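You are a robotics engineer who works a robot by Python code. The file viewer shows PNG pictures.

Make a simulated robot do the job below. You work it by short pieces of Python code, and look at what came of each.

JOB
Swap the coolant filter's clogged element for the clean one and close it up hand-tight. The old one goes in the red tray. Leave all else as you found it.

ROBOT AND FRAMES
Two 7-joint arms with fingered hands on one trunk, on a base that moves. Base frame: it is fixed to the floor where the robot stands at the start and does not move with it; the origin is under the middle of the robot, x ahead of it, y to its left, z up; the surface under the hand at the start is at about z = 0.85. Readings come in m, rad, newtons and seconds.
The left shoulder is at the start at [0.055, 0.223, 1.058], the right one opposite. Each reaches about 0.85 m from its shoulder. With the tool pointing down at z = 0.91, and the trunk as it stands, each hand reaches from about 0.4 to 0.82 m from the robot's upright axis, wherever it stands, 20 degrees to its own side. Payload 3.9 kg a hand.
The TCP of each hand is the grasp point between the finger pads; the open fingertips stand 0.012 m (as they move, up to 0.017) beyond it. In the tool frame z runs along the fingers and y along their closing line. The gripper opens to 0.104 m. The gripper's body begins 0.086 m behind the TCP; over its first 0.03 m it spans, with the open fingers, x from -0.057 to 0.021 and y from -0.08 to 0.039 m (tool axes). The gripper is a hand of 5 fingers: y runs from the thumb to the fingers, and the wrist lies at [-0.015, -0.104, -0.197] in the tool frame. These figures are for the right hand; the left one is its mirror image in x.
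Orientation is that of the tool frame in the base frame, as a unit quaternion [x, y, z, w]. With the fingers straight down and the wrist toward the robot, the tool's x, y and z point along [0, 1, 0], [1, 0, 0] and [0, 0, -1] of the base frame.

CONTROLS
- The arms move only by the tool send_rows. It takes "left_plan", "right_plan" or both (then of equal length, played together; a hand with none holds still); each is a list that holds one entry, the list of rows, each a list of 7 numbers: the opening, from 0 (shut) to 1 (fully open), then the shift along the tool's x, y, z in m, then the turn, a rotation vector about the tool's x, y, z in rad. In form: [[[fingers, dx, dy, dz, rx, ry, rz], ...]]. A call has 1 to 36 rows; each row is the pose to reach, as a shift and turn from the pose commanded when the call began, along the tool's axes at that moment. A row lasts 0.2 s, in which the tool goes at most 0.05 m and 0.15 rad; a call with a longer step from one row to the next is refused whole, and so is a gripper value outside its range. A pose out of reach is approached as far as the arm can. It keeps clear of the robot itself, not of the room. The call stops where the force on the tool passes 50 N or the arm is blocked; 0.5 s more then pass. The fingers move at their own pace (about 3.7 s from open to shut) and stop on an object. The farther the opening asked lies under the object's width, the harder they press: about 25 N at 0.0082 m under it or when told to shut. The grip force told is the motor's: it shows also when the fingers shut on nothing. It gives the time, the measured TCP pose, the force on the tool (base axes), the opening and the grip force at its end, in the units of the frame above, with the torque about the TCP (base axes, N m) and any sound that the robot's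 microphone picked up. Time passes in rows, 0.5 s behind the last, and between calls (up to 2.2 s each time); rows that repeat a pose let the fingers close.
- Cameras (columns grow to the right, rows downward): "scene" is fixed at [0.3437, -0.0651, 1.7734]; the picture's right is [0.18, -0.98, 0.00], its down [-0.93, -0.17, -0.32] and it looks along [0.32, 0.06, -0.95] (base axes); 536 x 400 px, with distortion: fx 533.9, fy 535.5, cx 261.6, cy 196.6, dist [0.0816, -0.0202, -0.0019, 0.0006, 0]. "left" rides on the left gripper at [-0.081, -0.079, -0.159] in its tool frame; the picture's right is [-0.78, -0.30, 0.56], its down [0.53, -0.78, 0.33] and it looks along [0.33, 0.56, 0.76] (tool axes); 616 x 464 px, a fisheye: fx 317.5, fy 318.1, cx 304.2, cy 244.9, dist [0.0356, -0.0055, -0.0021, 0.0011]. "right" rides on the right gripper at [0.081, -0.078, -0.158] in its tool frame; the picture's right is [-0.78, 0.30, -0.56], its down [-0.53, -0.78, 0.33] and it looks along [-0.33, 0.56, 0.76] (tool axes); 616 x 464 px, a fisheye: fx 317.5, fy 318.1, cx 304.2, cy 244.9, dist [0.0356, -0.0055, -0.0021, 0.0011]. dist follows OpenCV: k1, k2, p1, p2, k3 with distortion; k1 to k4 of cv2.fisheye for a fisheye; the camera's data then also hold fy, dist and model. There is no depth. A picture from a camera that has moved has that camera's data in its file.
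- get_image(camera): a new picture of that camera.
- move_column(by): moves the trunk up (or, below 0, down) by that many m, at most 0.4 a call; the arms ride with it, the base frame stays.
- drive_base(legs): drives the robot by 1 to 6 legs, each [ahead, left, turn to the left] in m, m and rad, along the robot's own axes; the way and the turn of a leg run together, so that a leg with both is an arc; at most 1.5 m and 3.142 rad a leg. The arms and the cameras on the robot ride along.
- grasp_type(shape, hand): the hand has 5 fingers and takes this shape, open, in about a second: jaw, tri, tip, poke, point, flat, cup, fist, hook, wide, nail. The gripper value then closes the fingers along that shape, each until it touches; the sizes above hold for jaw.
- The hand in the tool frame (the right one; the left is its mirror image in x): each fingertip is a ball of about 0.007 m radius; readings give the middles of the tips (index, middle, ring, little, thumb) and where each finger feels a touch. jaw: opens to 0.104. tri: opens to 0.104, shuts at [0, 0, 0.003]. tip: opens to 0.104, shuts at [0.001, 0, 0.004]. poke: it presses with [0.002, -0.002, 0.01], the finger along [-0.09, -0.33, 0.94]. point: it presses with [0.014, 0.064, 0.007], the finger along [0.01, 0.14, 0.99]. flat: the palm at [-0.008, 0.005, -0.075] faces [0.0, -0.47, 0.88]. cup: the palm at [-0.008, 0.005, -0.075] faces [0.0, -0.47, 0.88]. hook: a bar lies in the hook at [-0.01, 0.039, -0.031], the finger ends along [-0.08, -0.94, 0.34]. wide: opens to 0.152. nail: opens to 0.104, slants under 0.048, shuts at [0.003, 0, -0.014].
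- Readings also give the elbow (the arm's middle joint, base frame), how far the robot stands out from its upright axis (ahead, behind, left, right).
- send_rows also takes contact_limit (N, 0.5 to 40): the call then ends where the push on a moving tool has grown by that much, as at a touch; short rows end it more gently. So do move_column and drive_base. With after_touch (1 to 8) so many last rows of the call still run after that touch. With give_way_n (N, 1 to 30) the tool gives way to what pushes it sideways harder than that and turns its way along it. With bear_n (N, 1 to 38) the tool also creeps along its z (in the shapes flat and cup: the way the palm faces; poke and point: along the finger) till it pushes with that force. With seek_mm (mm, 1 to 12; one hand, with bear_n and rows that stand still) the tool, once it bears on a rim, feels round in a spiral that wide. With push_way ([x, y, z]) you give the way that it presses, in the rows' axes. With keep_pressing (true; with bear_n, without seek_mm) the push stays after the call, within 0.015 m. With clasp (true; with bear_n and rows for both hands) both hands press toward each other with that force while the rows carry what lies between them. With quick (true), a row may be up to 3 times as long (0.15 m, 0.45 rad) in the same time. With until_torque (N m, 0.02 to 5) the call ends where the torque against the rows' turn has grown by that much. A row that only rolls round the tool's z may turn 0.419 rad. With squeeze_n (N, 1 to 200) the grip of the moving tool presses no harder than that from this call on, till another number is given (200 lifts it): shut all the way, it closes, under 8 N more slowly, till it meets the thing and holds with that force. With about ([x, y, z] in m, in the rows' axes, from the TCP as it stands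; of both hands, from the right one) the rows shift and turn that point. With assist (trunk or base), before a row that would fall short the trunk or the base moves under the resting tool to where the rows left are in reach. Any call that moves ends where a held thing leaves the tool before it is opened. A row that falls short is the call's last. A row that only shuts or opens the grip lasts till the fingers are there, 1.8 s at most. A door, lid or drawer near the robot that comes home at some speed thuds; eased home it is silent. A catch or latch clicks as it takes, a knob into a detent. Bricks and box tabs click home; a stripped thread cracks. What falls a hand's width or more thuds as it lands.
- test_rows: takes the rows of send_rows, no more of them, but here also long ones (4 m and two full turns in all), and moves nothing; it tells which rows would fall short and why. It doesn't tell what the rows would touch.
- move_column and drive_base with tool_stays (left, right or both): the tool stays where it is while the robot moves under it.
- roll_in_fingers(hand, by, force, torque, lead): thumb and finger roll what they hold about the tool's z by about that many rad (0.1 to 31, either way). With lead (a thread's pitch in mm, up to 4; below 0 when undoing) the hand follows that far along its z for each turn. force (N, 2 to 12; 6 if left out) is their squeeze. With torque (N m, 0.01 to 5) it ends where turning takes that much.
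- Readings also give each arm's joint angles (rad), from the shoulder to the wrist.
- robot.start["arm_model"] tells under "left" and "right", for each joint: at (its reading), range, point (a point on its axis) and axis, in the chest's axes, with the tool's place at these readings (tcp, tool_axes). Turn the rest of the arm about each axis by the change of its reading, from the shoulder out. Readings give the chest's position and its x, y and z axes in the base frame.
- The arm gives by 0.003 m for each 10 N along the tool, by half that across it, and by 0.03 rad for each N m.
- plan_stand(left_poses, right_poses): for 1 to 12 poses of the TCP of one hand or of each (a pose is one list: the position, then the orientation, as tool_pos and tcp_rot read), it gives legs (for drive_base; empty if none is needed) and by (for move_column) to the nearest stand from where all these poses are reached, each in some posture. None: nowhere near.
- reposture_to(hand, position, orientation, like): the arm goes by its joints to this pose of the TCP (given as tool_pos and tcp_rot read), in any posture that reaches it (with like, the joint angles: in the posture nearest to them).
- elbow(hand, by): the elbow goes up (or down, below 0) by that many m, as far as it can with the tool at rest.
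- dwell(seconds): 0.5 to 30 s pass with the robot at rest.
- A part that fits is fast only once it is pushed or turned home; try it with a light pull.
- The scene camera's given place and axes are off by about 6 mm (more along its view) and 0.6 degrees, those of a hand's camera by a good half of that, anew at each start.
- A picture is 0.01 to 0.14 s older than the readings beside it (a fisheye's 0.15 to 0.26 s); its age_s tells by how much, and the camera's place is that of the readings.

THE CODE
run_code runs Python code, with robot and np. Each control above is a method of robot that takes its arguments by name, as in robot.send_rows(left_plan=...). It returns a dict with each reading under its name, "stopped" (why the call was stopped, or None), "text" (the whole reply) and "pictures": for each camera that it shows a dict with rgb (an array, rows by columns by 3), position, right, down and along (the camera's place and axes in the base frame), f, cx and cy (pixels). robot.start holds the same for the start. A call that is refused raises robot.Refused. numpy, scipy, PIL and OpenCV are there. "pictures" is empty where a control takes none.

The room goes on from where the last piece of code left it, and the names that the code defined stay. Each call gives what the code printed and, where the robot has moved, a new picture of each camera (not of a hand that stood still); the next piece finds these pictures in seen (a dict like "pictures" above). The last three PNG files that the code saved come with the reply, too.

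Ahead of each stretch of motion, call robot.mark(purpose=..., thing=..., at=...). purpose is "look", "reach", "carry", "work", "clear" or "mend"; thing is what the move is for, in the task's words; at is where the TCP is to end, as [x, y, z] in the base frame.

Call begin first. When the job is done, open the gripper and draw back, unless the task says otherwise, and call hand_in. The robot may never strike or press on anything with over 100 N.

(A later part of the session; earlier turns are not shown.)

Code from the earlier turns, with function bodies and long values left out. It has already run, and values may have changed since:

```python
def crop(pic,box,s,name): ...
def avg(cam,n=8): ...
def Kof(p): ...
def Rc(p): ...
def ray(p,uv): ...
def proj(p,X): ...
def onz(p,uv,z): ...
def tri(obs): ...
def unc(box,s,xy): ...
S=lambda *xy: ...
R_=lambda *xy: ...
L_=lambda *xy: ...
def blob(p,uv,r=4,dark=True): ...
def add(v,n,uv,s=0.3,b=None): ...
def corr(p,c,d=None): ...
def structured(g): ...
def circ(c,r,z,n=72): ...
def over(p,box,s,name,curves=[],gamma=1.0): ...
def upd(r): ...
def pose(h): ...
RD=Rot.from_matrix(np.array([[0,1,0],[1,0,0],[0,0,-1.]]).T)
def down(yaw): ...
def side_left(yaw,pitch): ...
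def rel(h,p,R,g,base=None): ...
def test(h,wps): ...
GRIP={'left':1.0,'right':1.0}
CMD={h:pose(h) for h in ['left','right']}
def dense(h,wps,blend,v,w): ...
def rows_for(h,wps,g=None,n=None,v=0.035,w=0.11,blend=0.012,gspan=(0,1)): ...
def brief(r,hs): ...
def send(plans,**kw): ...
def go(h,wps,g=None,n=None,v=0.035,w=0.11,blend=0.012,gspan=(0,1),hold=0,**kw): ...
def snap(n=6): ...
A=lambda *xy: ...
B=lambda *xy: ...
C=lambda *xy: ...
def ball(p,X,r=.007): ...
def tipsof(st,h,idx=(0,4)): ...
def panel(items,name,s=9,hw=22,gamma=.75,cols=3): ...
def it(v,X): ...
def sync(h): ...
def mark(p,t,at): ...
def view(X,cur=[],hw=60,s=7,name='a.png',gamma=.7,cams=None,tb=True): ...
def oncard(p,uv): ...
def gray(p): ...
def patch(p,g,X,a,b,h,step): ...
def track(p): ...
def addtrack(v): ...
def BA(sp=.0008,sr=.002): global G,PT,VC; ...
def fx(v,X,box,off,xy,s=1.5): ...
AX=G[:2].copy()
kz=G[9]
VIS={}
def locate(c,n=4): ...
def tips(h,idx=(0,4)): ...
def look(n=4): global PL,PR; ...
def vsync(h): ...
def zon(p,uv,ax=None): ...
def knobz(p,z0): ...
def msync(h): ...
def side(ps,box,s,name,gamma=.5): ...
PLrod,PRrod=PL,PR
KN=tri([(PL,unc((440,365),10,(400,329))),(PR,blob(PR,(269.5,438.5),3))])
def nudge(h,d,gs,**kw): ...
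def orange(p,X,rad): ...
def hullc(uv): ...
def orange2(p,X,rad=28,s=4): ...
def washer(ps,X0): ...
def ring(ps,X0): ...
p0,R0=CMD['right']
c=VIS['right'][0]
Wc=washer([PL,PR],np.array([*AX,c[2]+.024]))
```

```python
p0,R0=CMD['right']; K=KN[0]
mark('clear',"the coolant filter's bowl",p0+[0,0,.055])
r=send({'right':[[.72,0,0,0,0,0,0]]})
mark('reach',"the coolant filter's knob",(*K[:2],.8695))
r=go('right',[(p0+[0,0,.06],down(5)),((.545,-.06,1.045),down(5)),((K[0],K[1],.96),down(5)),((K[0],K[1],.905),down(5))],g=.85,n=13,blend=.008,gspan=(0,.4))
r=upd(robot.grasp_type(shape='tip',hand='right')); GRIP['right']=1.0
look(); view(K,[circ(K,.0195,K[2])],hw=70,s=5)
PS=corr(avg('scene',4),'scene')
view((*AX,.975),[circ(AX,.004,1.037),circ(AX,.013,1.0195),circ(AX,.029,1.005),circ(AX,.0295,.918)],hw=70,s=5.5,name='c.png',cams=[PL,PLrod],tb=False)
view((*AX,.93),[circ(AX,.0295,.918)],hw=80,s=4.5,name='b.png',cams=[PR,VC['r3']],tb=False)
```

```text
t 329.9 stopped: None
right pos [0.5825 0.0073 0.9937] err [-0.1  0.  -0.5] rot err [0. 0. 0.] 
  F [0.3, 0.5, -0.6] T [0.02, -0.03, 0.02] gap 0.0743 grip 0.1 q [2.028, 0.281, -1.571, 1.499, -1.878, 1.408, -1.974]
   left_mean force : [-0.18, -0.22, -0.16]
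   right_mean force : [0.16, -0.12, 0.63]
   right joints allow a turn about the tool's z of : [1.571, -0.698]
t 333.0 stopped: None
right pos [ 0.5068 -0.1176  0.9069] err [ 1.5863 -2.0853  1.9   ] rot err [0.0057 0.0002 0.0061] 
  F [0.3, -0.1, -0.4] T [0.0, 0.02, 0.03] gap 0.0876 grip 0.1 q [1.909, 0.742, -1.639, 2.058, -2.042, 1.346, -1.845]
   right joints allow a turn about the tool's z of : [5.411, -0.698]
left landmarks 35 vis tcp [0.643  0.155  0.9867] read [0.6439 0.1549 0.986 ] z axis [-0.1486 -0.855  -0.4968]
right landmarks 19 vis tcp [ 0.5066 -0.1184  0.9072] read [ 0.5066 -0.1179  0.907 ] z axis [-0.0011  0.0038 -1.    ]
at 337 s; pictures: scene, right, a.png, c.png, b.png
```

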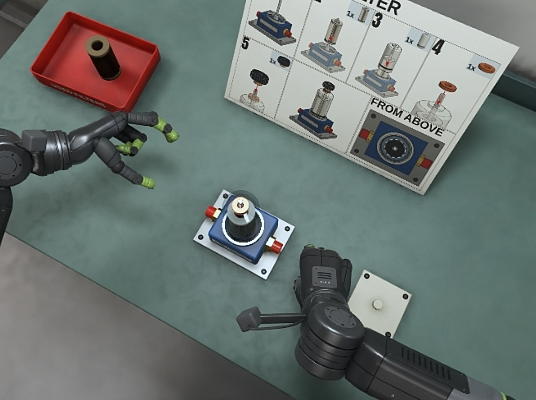

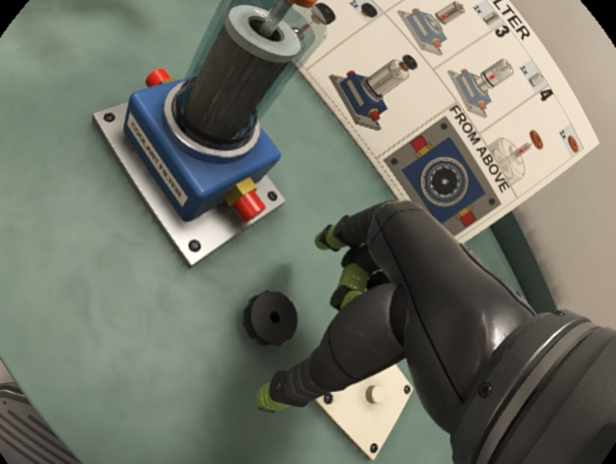

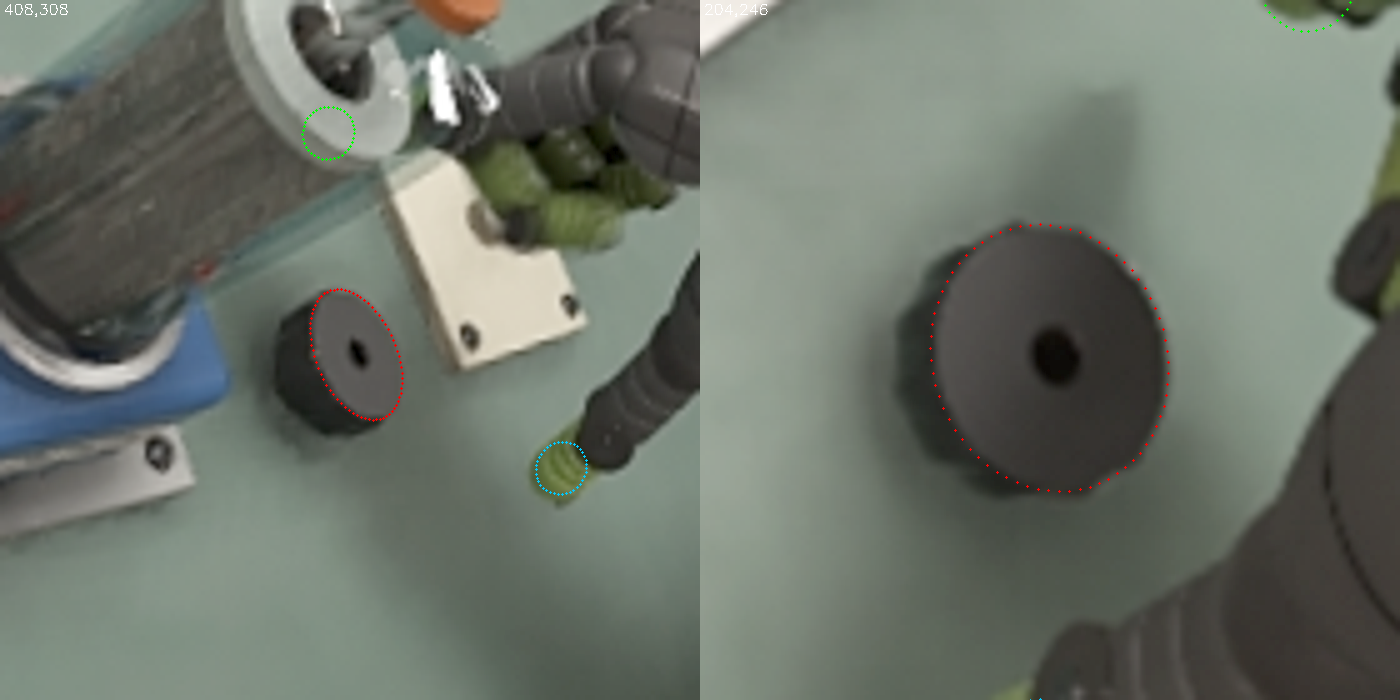

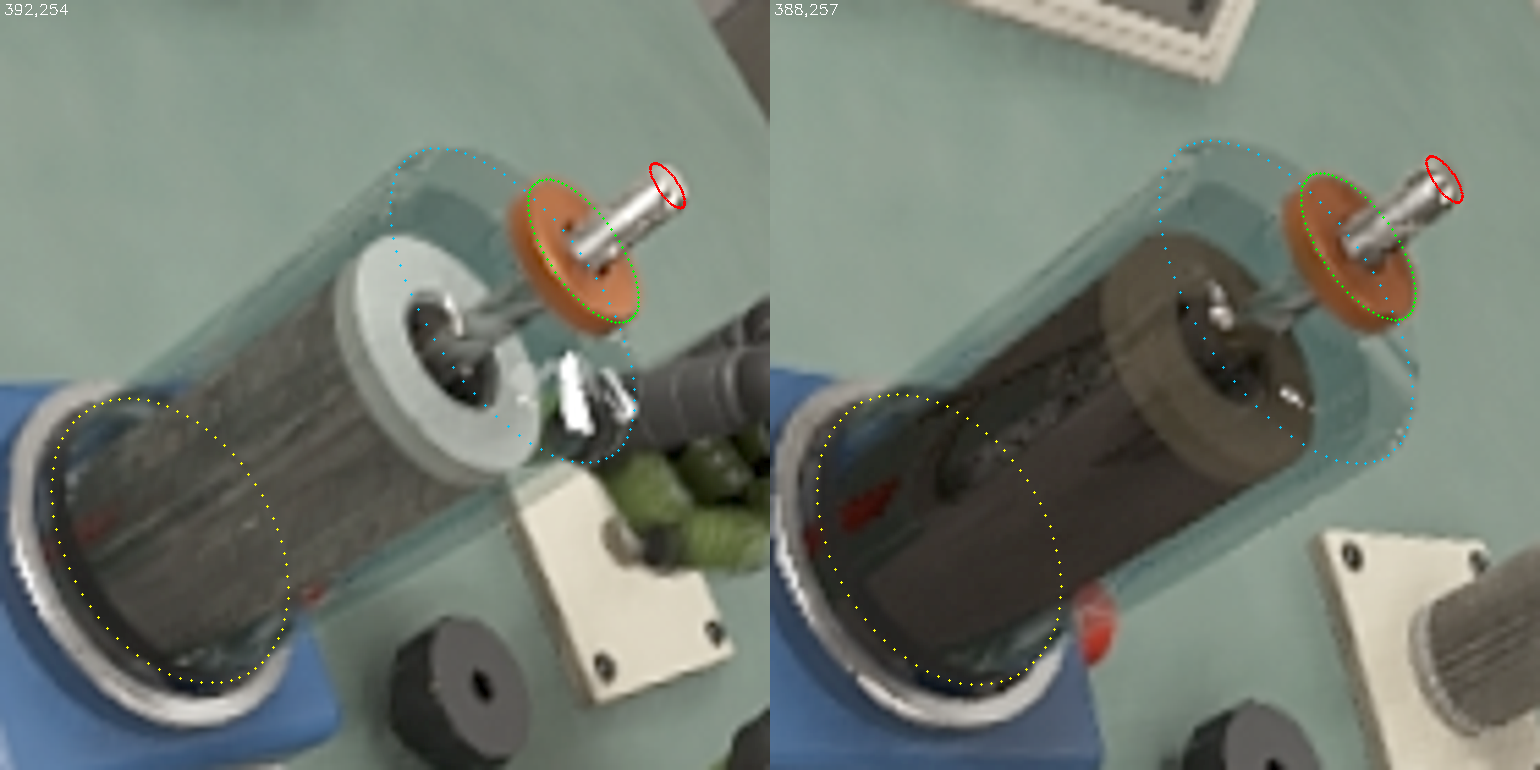

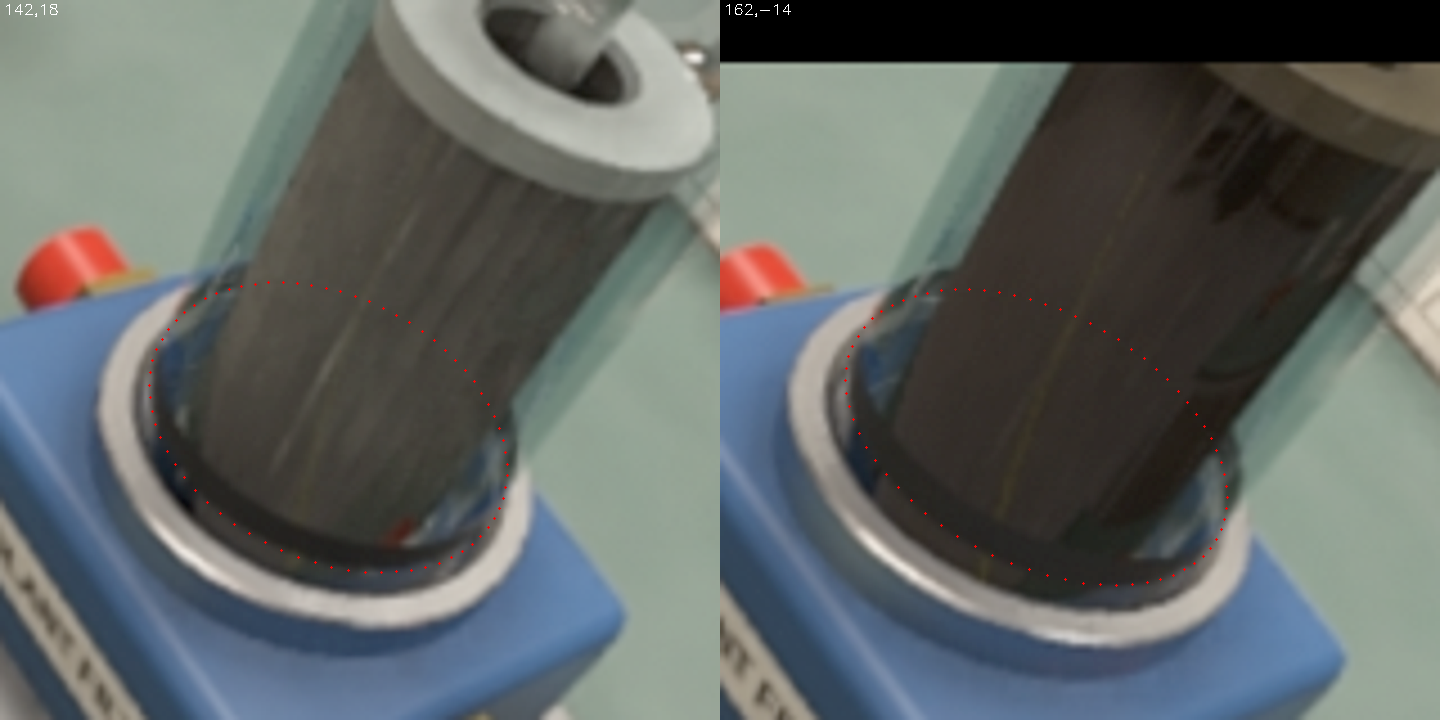

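```python
p0,R0=CMD['right']
r=go('right',[(p0+[-.0012,.002,-.0375],R0)],g=.48,n=9,gspan=(-.1,.9)); print(r['right_fingertips'])
look(); view(K,[circ(K,.0195,K[2])],hw=60,s=6); print(tips('right').mean(0),K)
```

```text
t 341.5 stopped: None
right pos [ 0.5064 -0.114   0.8682] err [ 2.3863 -0.4853  0.7   ] rot err [0.0057 0.0002 0.0061] 
  F [0.1, 0.0, 0.1] T [0.0, 0.0, 0.0] gap 0.0485 grip 0.0 q [1.834, 0.738, -1.679, 2.072, -2.145, 1.311, -1.798]
   right joints allow a turn about the tool's z of : [5.411, -0.698]
[[0.0013, 0.0314, 0.0039], [-0.0095, -0.0041, -0.046], [-0.0255, -0.0071, -0.0549], [-0.0358, -0.0084, -0.0616], [0.0002, -0.032, 0.0026]]
left landmarks 34 vis tcp [0.6431 0.155  0.9866] read [0.644  0.1549 0.9859] z axis [-0.149  -0.8551 -0.4966]
right landmarks 18 vis tcp [ 0.5063 -0.1141  0.8681] read [ 0.5064 -0.114   0.8682] z axis [-0.0002  0.006  -1.    ]
[ 0.5059 -0.1134  0.8649] [ 0.5052 -0.1155  0.8734]
at 342 s; pictures: scene, right, a.png
```

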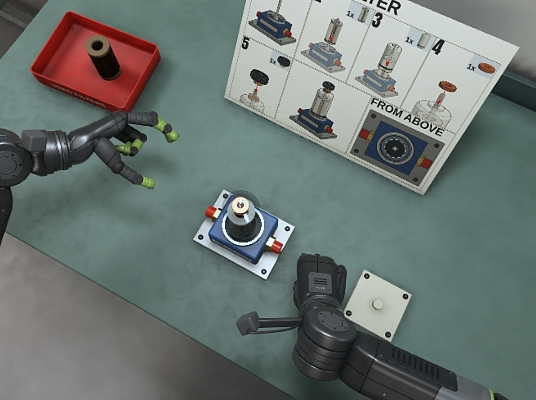

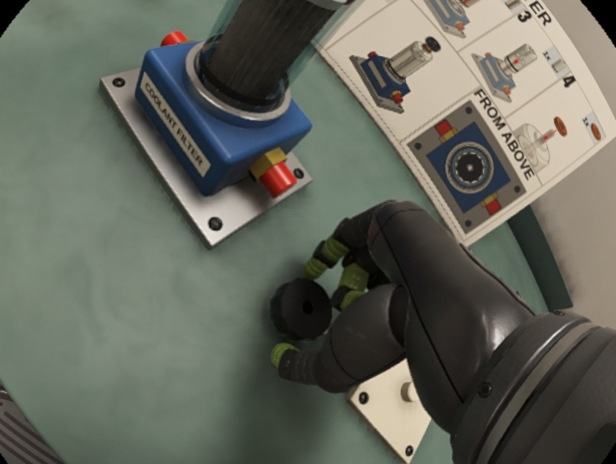

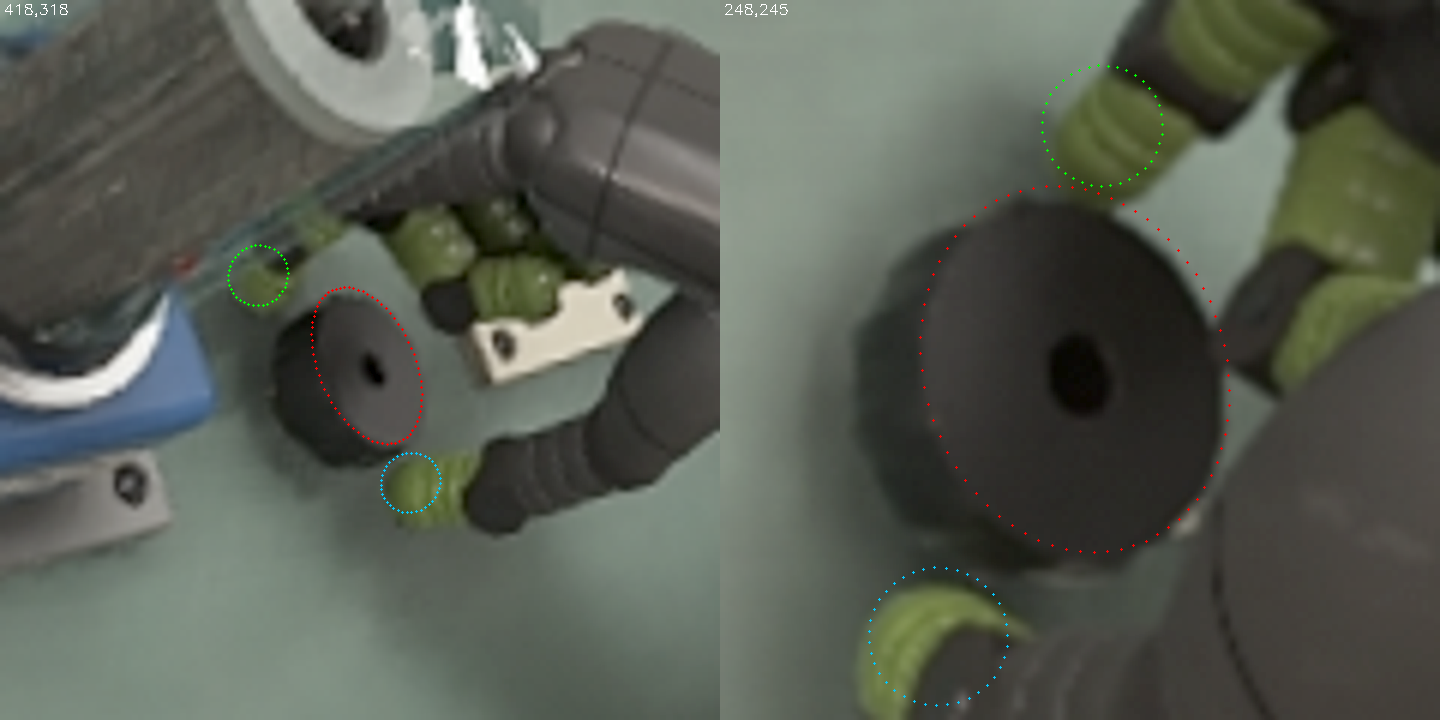

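```python
r=nudge('right',(-.0002,-.0009,.0005),(.44,.41,0,0,0),squeeze_n=9); print(r['right_fingertips'])
if r['right_grip_force']>7 and r['right_finger_gap']>.032:
    PRk1=avg('right',4)
    p0,R0=CMD['right']
    mark('carry',"the coolant filter's knob",(*AX,1.045))
    wps=[((p0[0],p0[1],.98),R0),((.535,-.07,1.075),down(12)),((*AX,1.084),down(20)),((*AX,1.063),down(20))]
    r=go('right',wps,n=19,blend=.007)
    look(); c=VIS['right'][0]
    view((*AX,1.045),[circ(AX,.004,1.037),circ(AX,.0195,c[2]+.005),circ(AX,.0195,c[2]-.009),circ(AX,.01,c[2]-.019)],hw=50,s=7,tb=False)
    side([PRk1,PR],(260,265,345,360),8,'b.png')
```

```text
t 343.4 stopped: None
right pos [ 0.5061 -0.1141  0.8689] err [2.2863 0.3147 0.9   ] rot err [0.0057 0.0002 0.0061] 
  F [-1.0, 0.6, 1.2] T [-0.03, 0.02, 0.0] gap 0.0353 grip 9.2 q [1.836, 0.74, -1.679, 2.075, -2.143, 1.312, -1.796]
   left_mean force : [-0.16, 0.17, 0.09]
   right_mean force : [0.02, 0.02, 0.23]
   right_touch : [[0.0001, 0.021, 0.0043], None, None, None, [0.0005, -0.0211, 0.0032]]
   right joints allow a turn about the tool's z of : [5.411, -0.698]
[[0.0002, 0.025, 0.0042], [-0.0089, -0.0041, -0.0551], [-0.025, -0.0074, -0.0634], [-0.0357, -0.007, -0.068], [0.0002, -0.0266, 0.0029]]
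t 348.1 stopped: None
right pos [0.5814 0.004  1.0643] err [ 0.2642 -3.2293  1.3   ] rot err [ 0.0033 -0.0023  0.0036] 
  F [0.4, 0.2, 0.2] T [-0.03, 0.03, 0.0] gap 0.0353 grip 8.7 q [2.079, 0.312, -1.452, 1.408, -1.724, 1.377, -2.354]
   right_touch : [[-0.0006, 0.0204, 0.0038], None, None, None, [-0.0009, -0.0205, 0.0031]]
   right joints allow a turn about the tool's z of : [1.571, -0.524]
left landmarks 35 vis tcp [0.6446 0.1553 0.9866] read [0.6447 0.156  0.9856] z axis [-0.1482 -0.8548 -0.4973]
right landmarks 22 vis tcp [0.5819 0.0058 1.0647] read [0.5814 0.004  1.0643] z axis [ 0.003   0.0043 -1.    ]
at 348 s; pictures: scene, right, a.png, b.png
```

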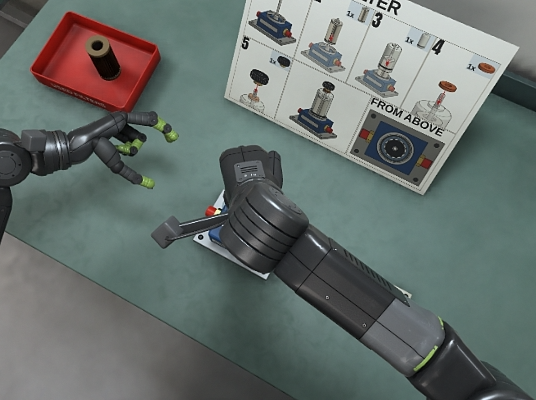

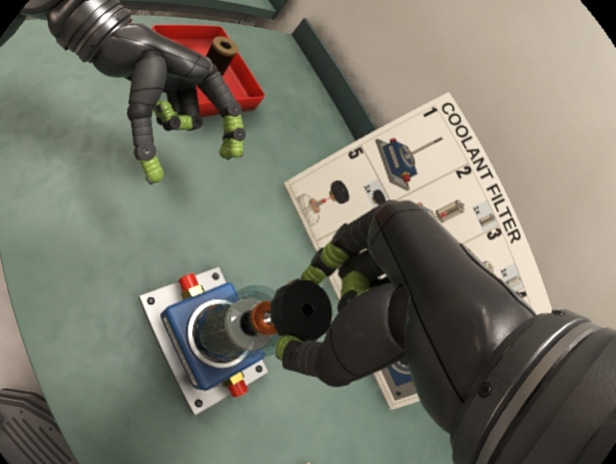

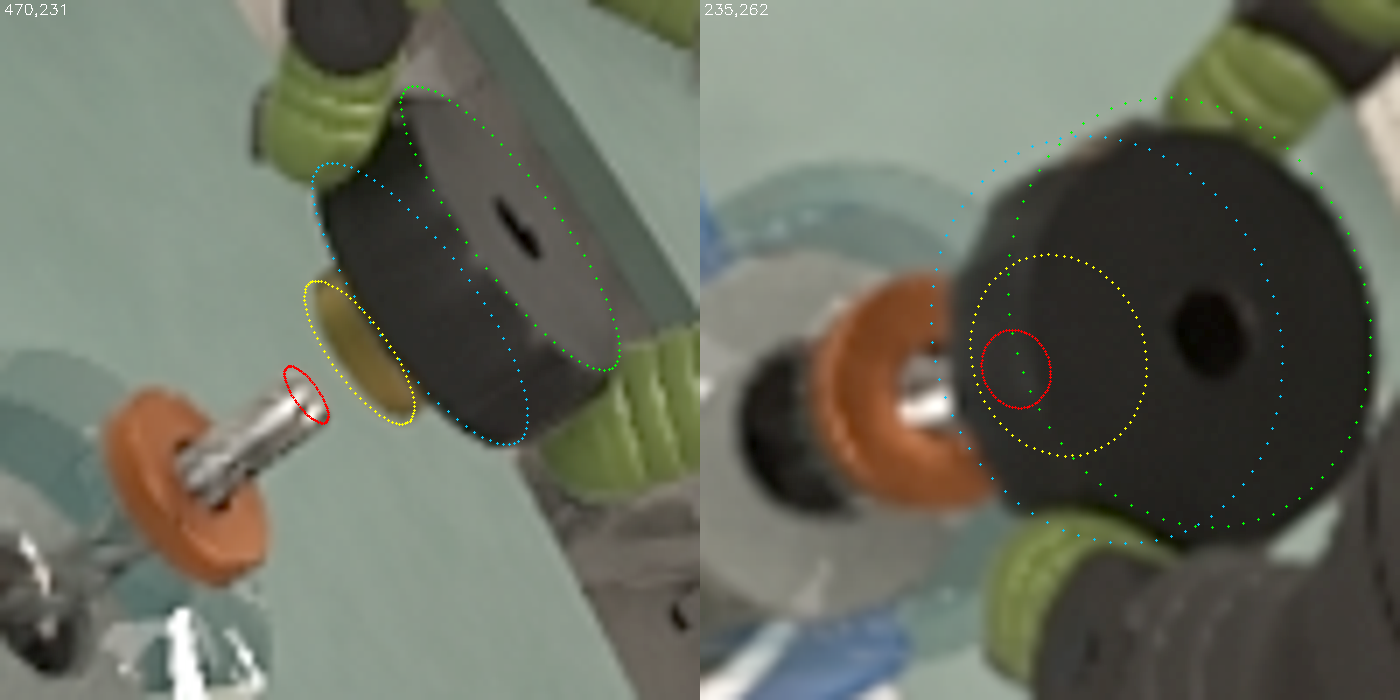

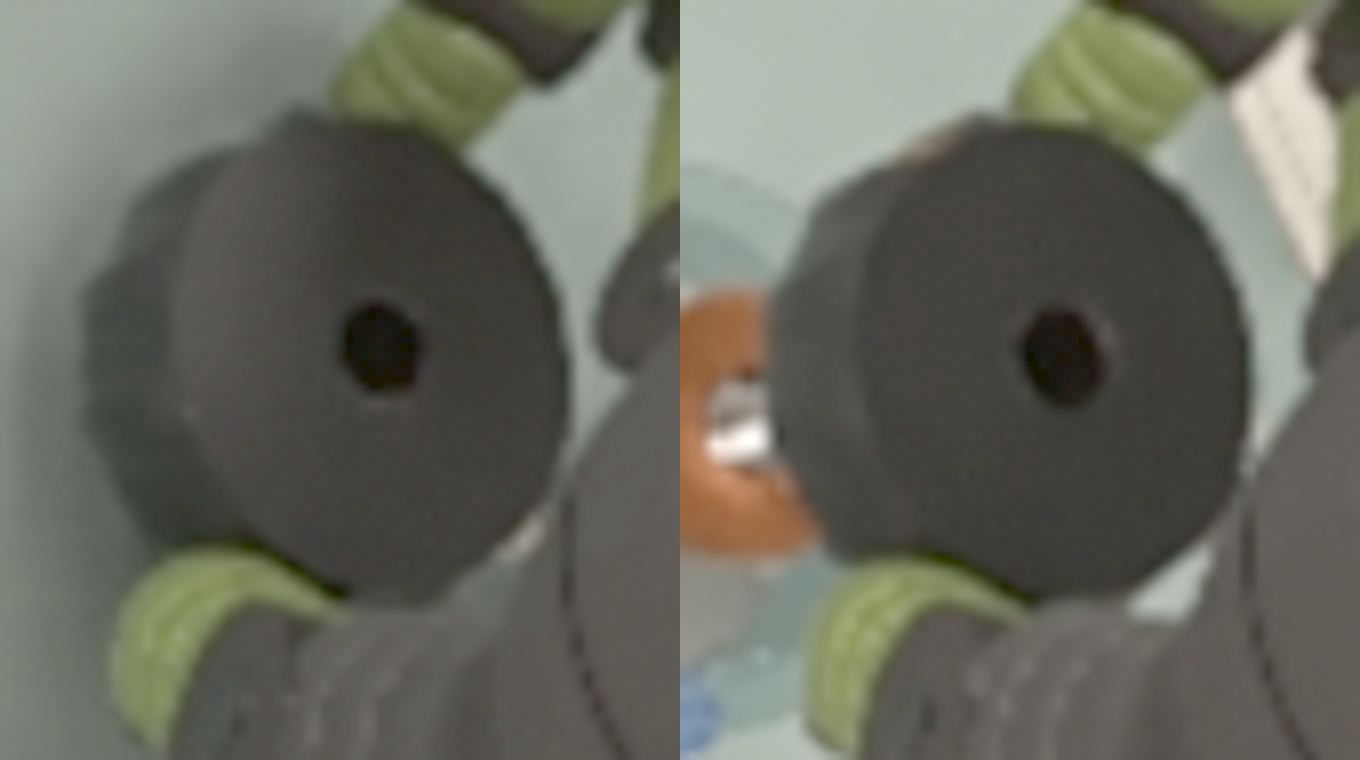

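```python
def knobc(X0):
    return tri([(PL,blob(PL,proj(PL,X0)[0],6)),(PR,blob(PR,proj(PR,X0)[0],10))])
X,e=tri([(PL,unc((470,231),7,(519,229))),(PR,unc((235,262),7,(511,334)))]); print(X,e,(X[:2]-AX)*1000)
X2,e=knobc(X); print(X2,e,(X2[:2]-AX)*1000)
view((*AX,1.055),[circ(AX,.004,1.037),circ(X,.019,X[2]),circ(X,.0195,X[2]-.014),circ(X,.01,X[2]-.024)],hw=45,s=8,tb=False)
```

```text
[0.5804 0.0047 1.0693] [[-0.0, -0.2], [-0.2, 0.1]] [-0.7161 -2.5122]
[0.5804 0.0047 1.0691] [[-0.0, -0.1], [-0.1, 0.1]] [-0.7661 -2.5044]
at 348 s; pictures: a.png
```

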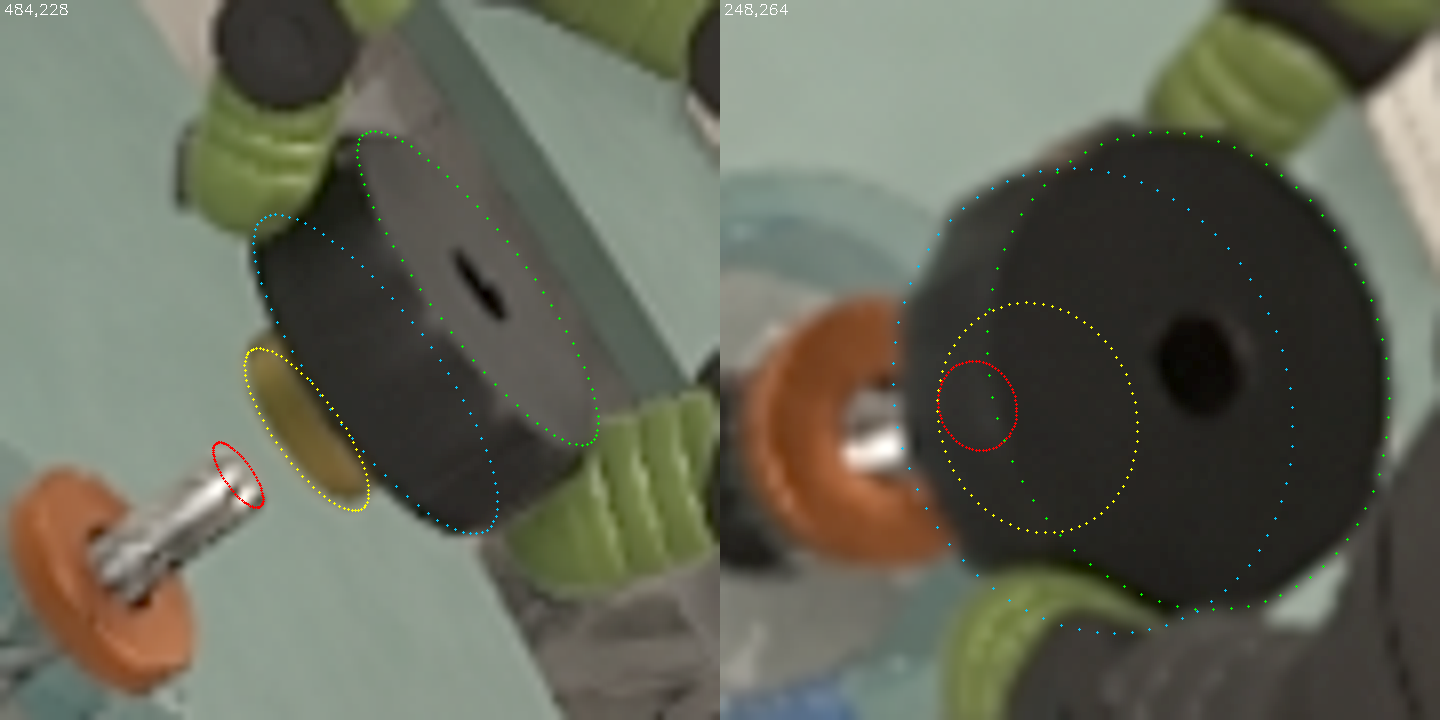

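```python
p0,R0=CMD['right']
r=go('right',[(p0+[.0006,.002,-.005],R0)],n=3)
look(); X,e=knobc(X+[.0006,.002,-.005]); print(X,e,(X[:2]-AX)*1000)
view((*AX,1.05),[circ(AX,.004,1.037),circ(X,.019,X[2]),circ(X,.0195,X[2]-.014),circ(X,.01,X[2]-.024)],hw=45,s=8,tb=False)
```

```text
t 349.0 stopped: None
right pos [0.5819 0.0068 1.0584] err [ 0.1642 -2.4293  0.4   ] rot err [ 0.0033 -0.0023  0.0036] 
  F [0.5, 0.6, -0.6] T [-0.01, 0.01, 0.01] gap 0.0358 grip 8.8 q [2.07, 0.311, -1.457, 1.412, -1.733, 1.368, -2.349]
   right_touch : [[-0.0006, 0.0196, 0.0045], None, None, None, [-0.0013, -0.0206, 0.0039]]
   right joints allow a turn about the tool's z of : [1.571, -0.524]
left landmarks 35 vis tcp [0.6446 0.1553 0.9865] read [0.6447 0.1559 0.9856] z axis [-0.1482 -0.8548 -0.4974]
right landmarks 22 vis tcp [0.5818 0.0082 1.0596] read [0.5819 0.0068 1.0584] z axis [ 0.0028  0.0042 -1.    ]
[0.5812 0.0057 1.0646] [[0.0, 0.1], [0.1, -0.0]] [ 0.0176 -1.4892]
at 349 s; pictures: scene, right, a.png
```

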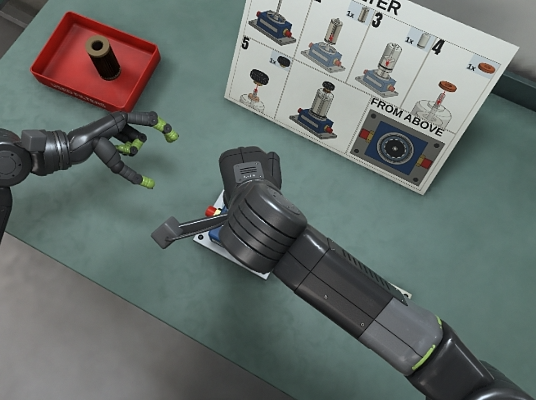

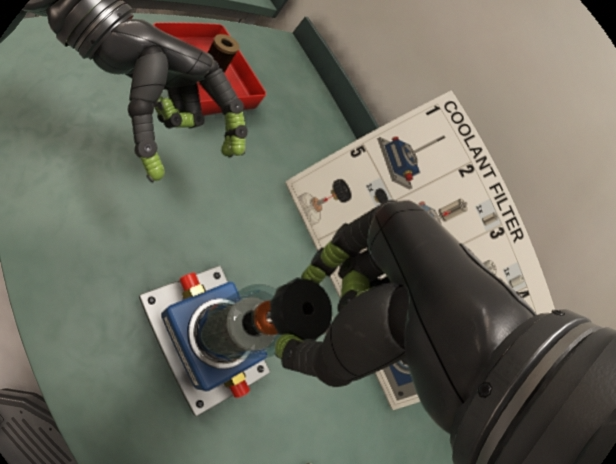

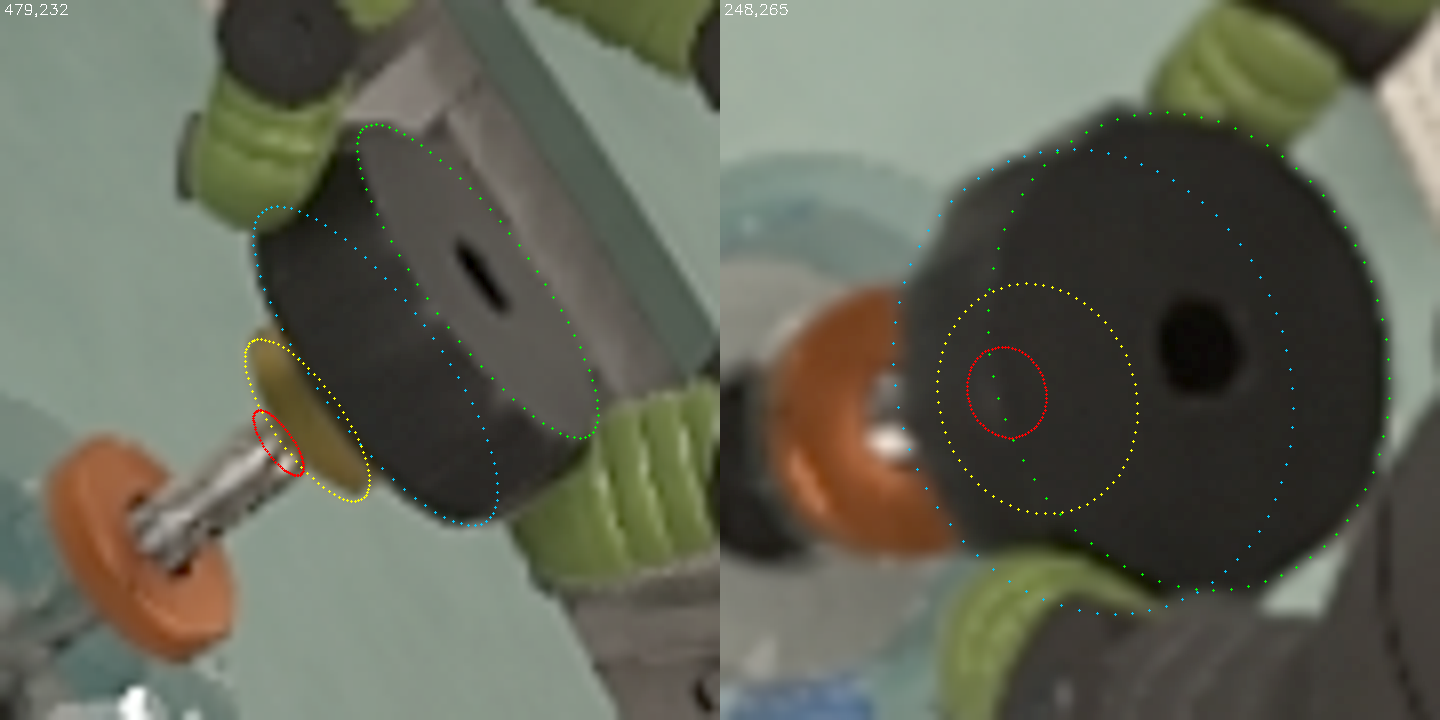

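```python
p0,R0=CMD['right']
r=go('right',[(p0+[-.0002,.001,-.001],R0),(p0+[-.0002,.001,-.0185],R0)],n=11,blend=.0004,contact_limit=2.5)
look(); X,e=knobc(np.array([*AX,VIS['right'][0][2]+.005])); print(X,e,(X[:2]-AX)*1000)
view((*AX,1.04),[circ(AX,.004,1.037),circ(X,.019,X[2]),circ(X,.0195,X[2]-.014),circ(X,.01,X[2]-.024)],hw=45,s=8,tb=False)
```

```text
t 351.5 stopped: stopped in row 10 (right hand): the force on the tool changed by as much as was asked; the commanded pose now lies on the row's line, as far along as the tool got
right pos [0.5818 0.0076 1.0433] err [0. 0. 0.] rot err [0. 0. 0.] 
  F [-1.4, -0.1, 0.4] T [-0.03, 0.06, 0.02] gap 0.0361 grip 9.7 q [2.049, 0.316, -1.47, 1.435, -1.752, 1.351, -2.328]
   right_touch : [[0.0002, 0.0197, 0.0046], None, None, None, [-0.0012, -0.0211, 0.0036]]
   right joints allow a turn about the tool's z of : [1.571, -0.524]
   stopped in row 10 (right hand) : the force on the tool changed by as much as was asked; the commanded pose now lies on the row's line, as far along as the tool got
left landmarks 35 vis tcp [0.6446 0.1553 0.9866] read [0.6446 0.1559 0.9856] z axis [-0.1483 -0.8548 -0.4973]
right landmarks 26 vis tcp [0.5827 0.0092 1.0436] read [0.5818 0.0076 1.0433] z axis [ 0.0002  0.0047 -1.    ]
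[0.5809 0.007  1.0489] [[-0.0, 0.1], [0.1, -0.0]] [-0.2776 -0.2212]
at 351 s; pictures: scene, right, a.png
```

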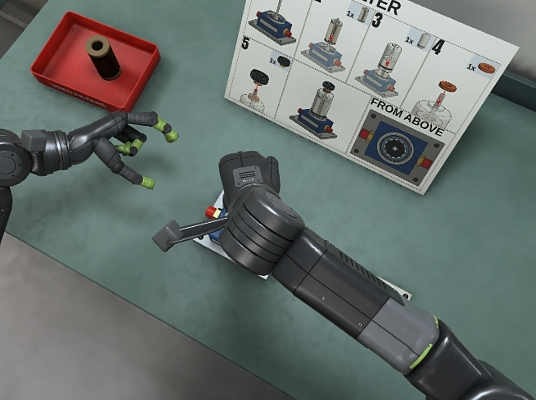

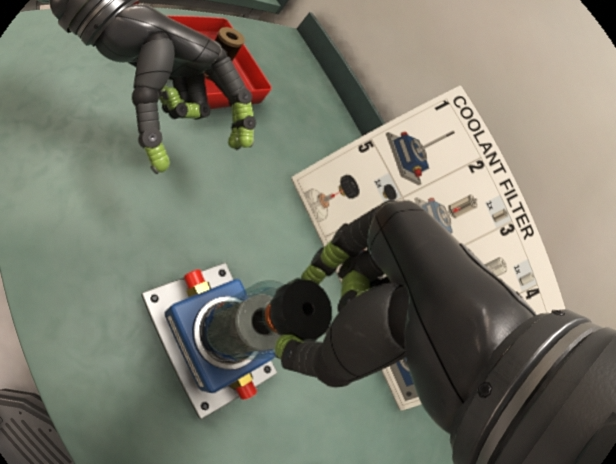

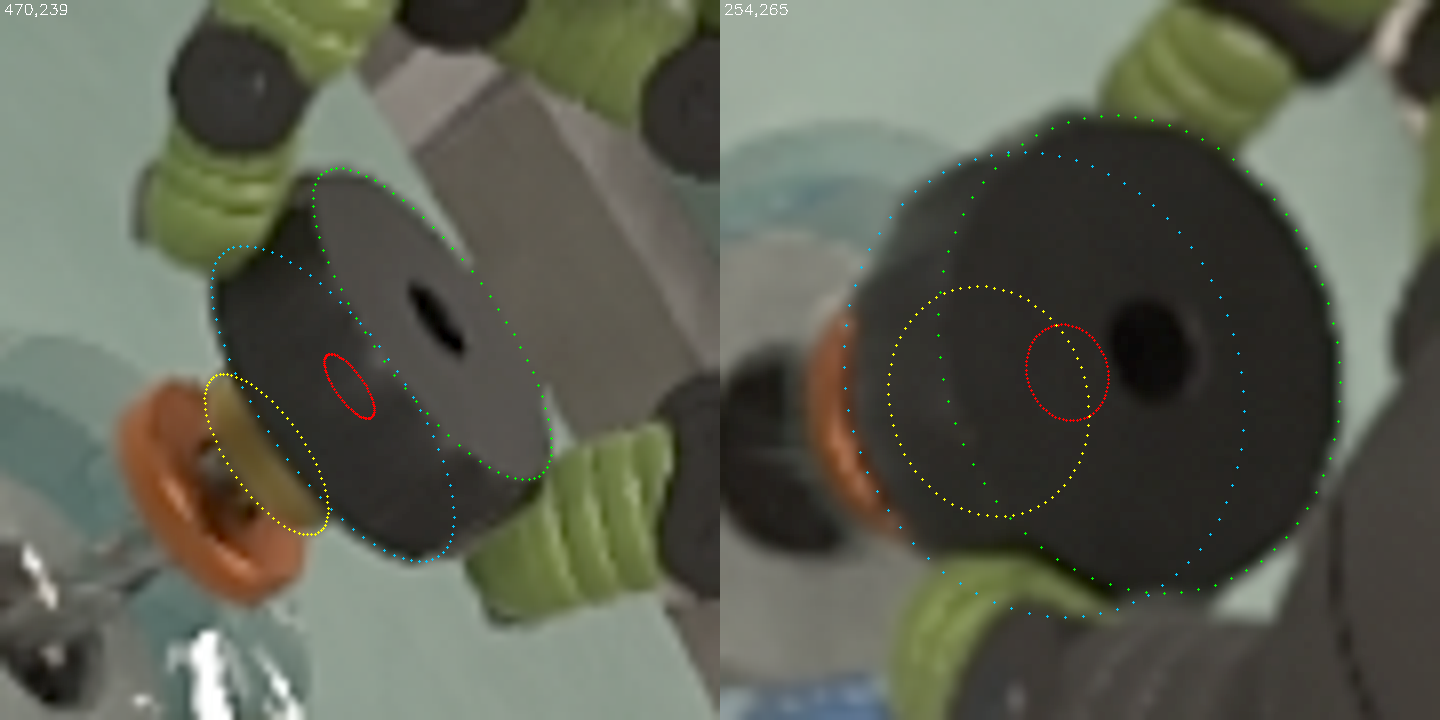

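```python
mark('work',"the coolant filter's knob",(*AX,1.039))
r=upd(robot.roll_in_fingers(hand='right',by=27,force=8,torque=0.25,lead=1.25))
brief(r,['right']); print(r['right_fingertips']); ON=r['fingers rolled']
look(); X,e=knobc(np.array([*AX,1.0489-ON/6.283*.00125])); print(ON,X,e,(X[:2]-AX)*1000)
view((*AX,1.04),[circ(AX,.0195,kz),circ(AX,.0195,kz-.014)],hw=50,s=7)
```

```text
t 410.8 stopped: None
right pos [0.5812 0.0096 1.0405] err [-0.6  2.  -2.8] rot err [ 0.0005 -0.0028 -0.    ] 
  F [-0.3, 1.0, -0.8] T [-0.01, 0.01, -0.01] gap 0.0441 grip 0.0 q [2.044, 0.318, -1.471, 1.443, -1.759, 1.346, -2.321]
   fingers rolled : 18.466
   strokes : 30
[[0.0006, 0.0286, 0.0041], [-0.0091, -0.0029, -0.0513], [-0.0248, -0.0058, -0.0596], [-0.037, -0.0069, -0.066], [0.0001, -0.0314, 0.0024]]
left landmarks 35 vis tcp [0.6445 0.1555 0.9865] read [0.6447 0.156  0.9856] z axis [-0.1481 -0.8548 -0.4974]
right landmarks 26 vis tcp [0.5812 0.0104 1.0404] read [0.5812 0.0096 1.0405] z axis [ 0.0024  0.0046 -1.    ]
18.466 [0.5808 0.0072 1.0439] [[0.0, -0.0], [-0.0, 0.0]] [-0.3081  0.0059]
at 411 s; pictures: scene, right, a.png
```

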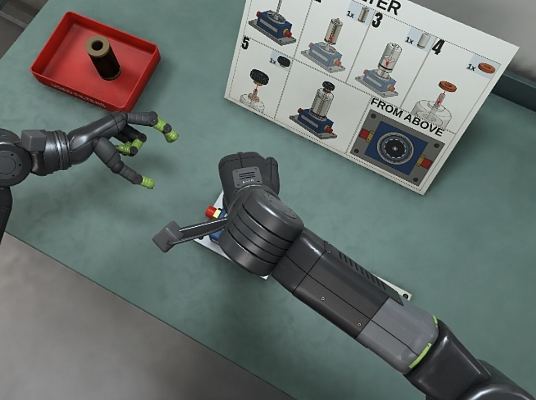

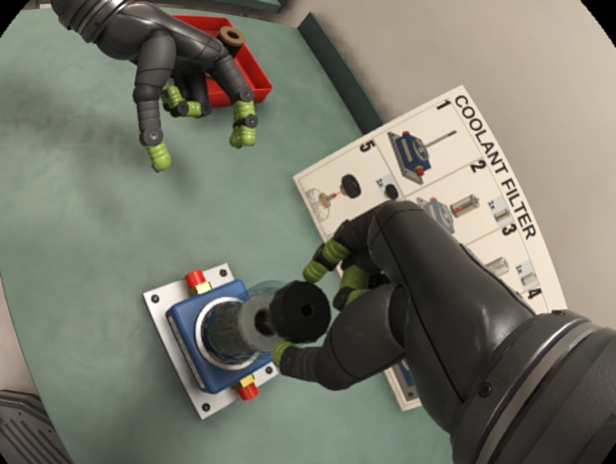

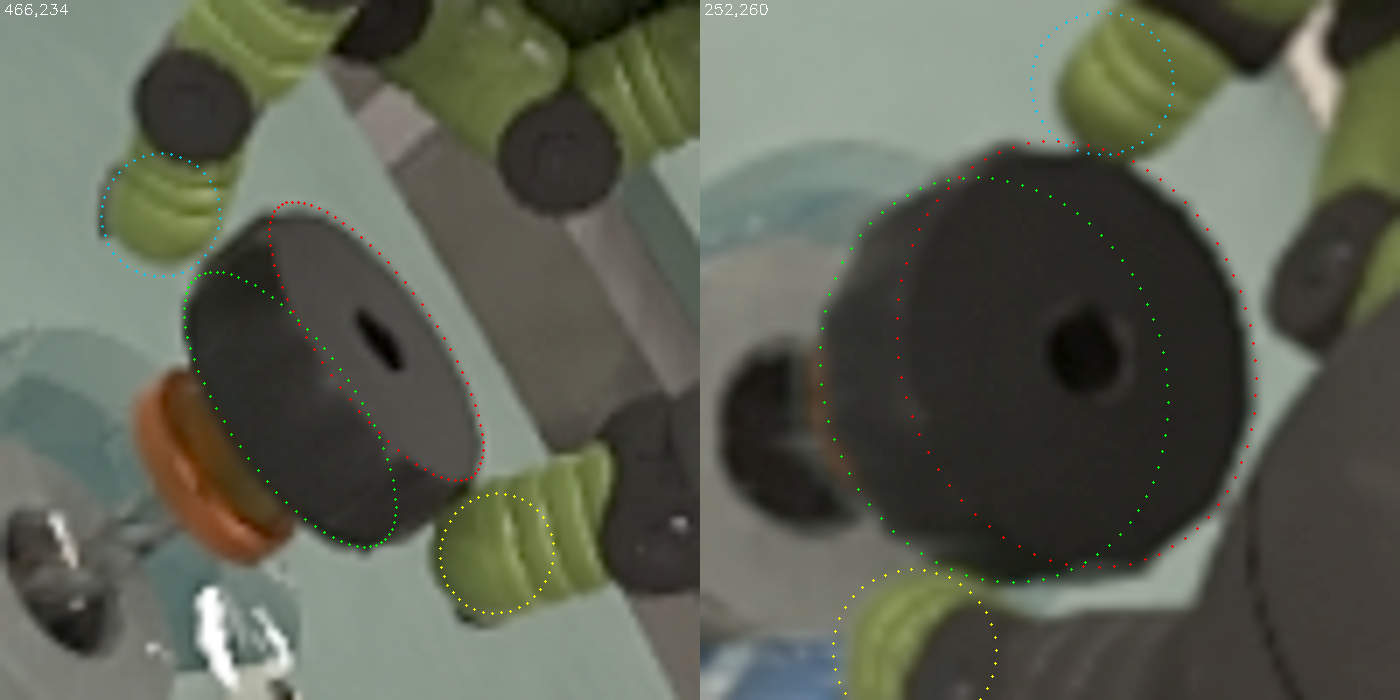

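```python
PRt0,PLt0=PR,PL
sync('right'); GRIP['right']=.43
mark('work',"the coolant filter's knob",(*AX,1.040))
r=nudge('right',(.0004,-.002,0),(.43,.41,0,0,0),squeeze_n=22)
rw=[[0,0,0,0,0,0,.05*i] for i in range(1,21)]
r=send({'right':rw},until_torque=0.4); print(r['right_fingertips'])
print('yaw',(pose('right')[1]*RD.inv()).as_rotvec(degrees=True))
look(); X,e=knobc(np.array([*AX,kz])); print(X,e)
view((*AX,1.04),[circ(AX,.0195,kz),circ(AX,.0195,kz-.014)],hw=50,s=7)
```

```text
t 412.5 stopped: None
right pos [0.5815 0.0069 1.0408] err [-0.1 -0.7  0.3] rot err [-0.     -0.      0.0028] 
  F [-2.3, 0.3, 1.0] T [0.02, 0.04, 0.05] gap 0.0338 grip 22.1 q [2.042, 0.321, -1.471, 1.443, -1.758, 1.346, -2.327]
   left_mean force : [0.16, 0.15, 0.05]
   right_mean force : [-1.15, -0.3, 0.02]
   right_touch : [[-0.0013, 0.0201, 0.003], None, None, None, [-0.0014, -0.0204, 0.0035]]
   right joints allow a turn about the tool's z of : [1.745, -0.524]
t 417.3 stopped: None
right pos [0.5818 0.0063 1.0406] err [ 0.2 -1.3  0.1] rot err [-0.0015 -0.0013  0.0074] 
  F [-3.2, -1.0, 0.5] T [-0.03, -0.01, 0.19] gap 0.0339 grip 22.3 q [2.14, 0.033, -1.616, 1.196, -1.82, 1.813, -1.443]
   right_touch : [[0.0034, 0.0199, 0.0037], None, None, None, [-0.0016, -0.0214, 0.0032]]
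   right joints allow a turn about the tool's z of : [0.698, -1.396]
[[0.0032, 0.0229, 0.0035], [-0.0088, -0.0033, -0.0582], [-0.0251, -0.004, -0.0659], [-0.0379, -0.0047, -0.0714], [-0.0021, -0.0242, 0.0032]]
yaw [  0.1648  -0.1648 -36.6649]
left landmarks 35 vis tcp [0.6441 0.1546 0.9872] read [0.6443 0.1558 0.9858] z axis [-0.1485 -0.8546 -0.4975]
right landmarks 25 vis tcp [0.5829 0.0053 1.0412] read [0.5818 0.0063 1.0406] z axis [ 0.0043  0.0012 -1.    ]
[0.5808 0.0086 1.0441] [[0.0, 0.1], [-0.0, -0.1]]
at 417 s; pictures: scene, right, a.png
```

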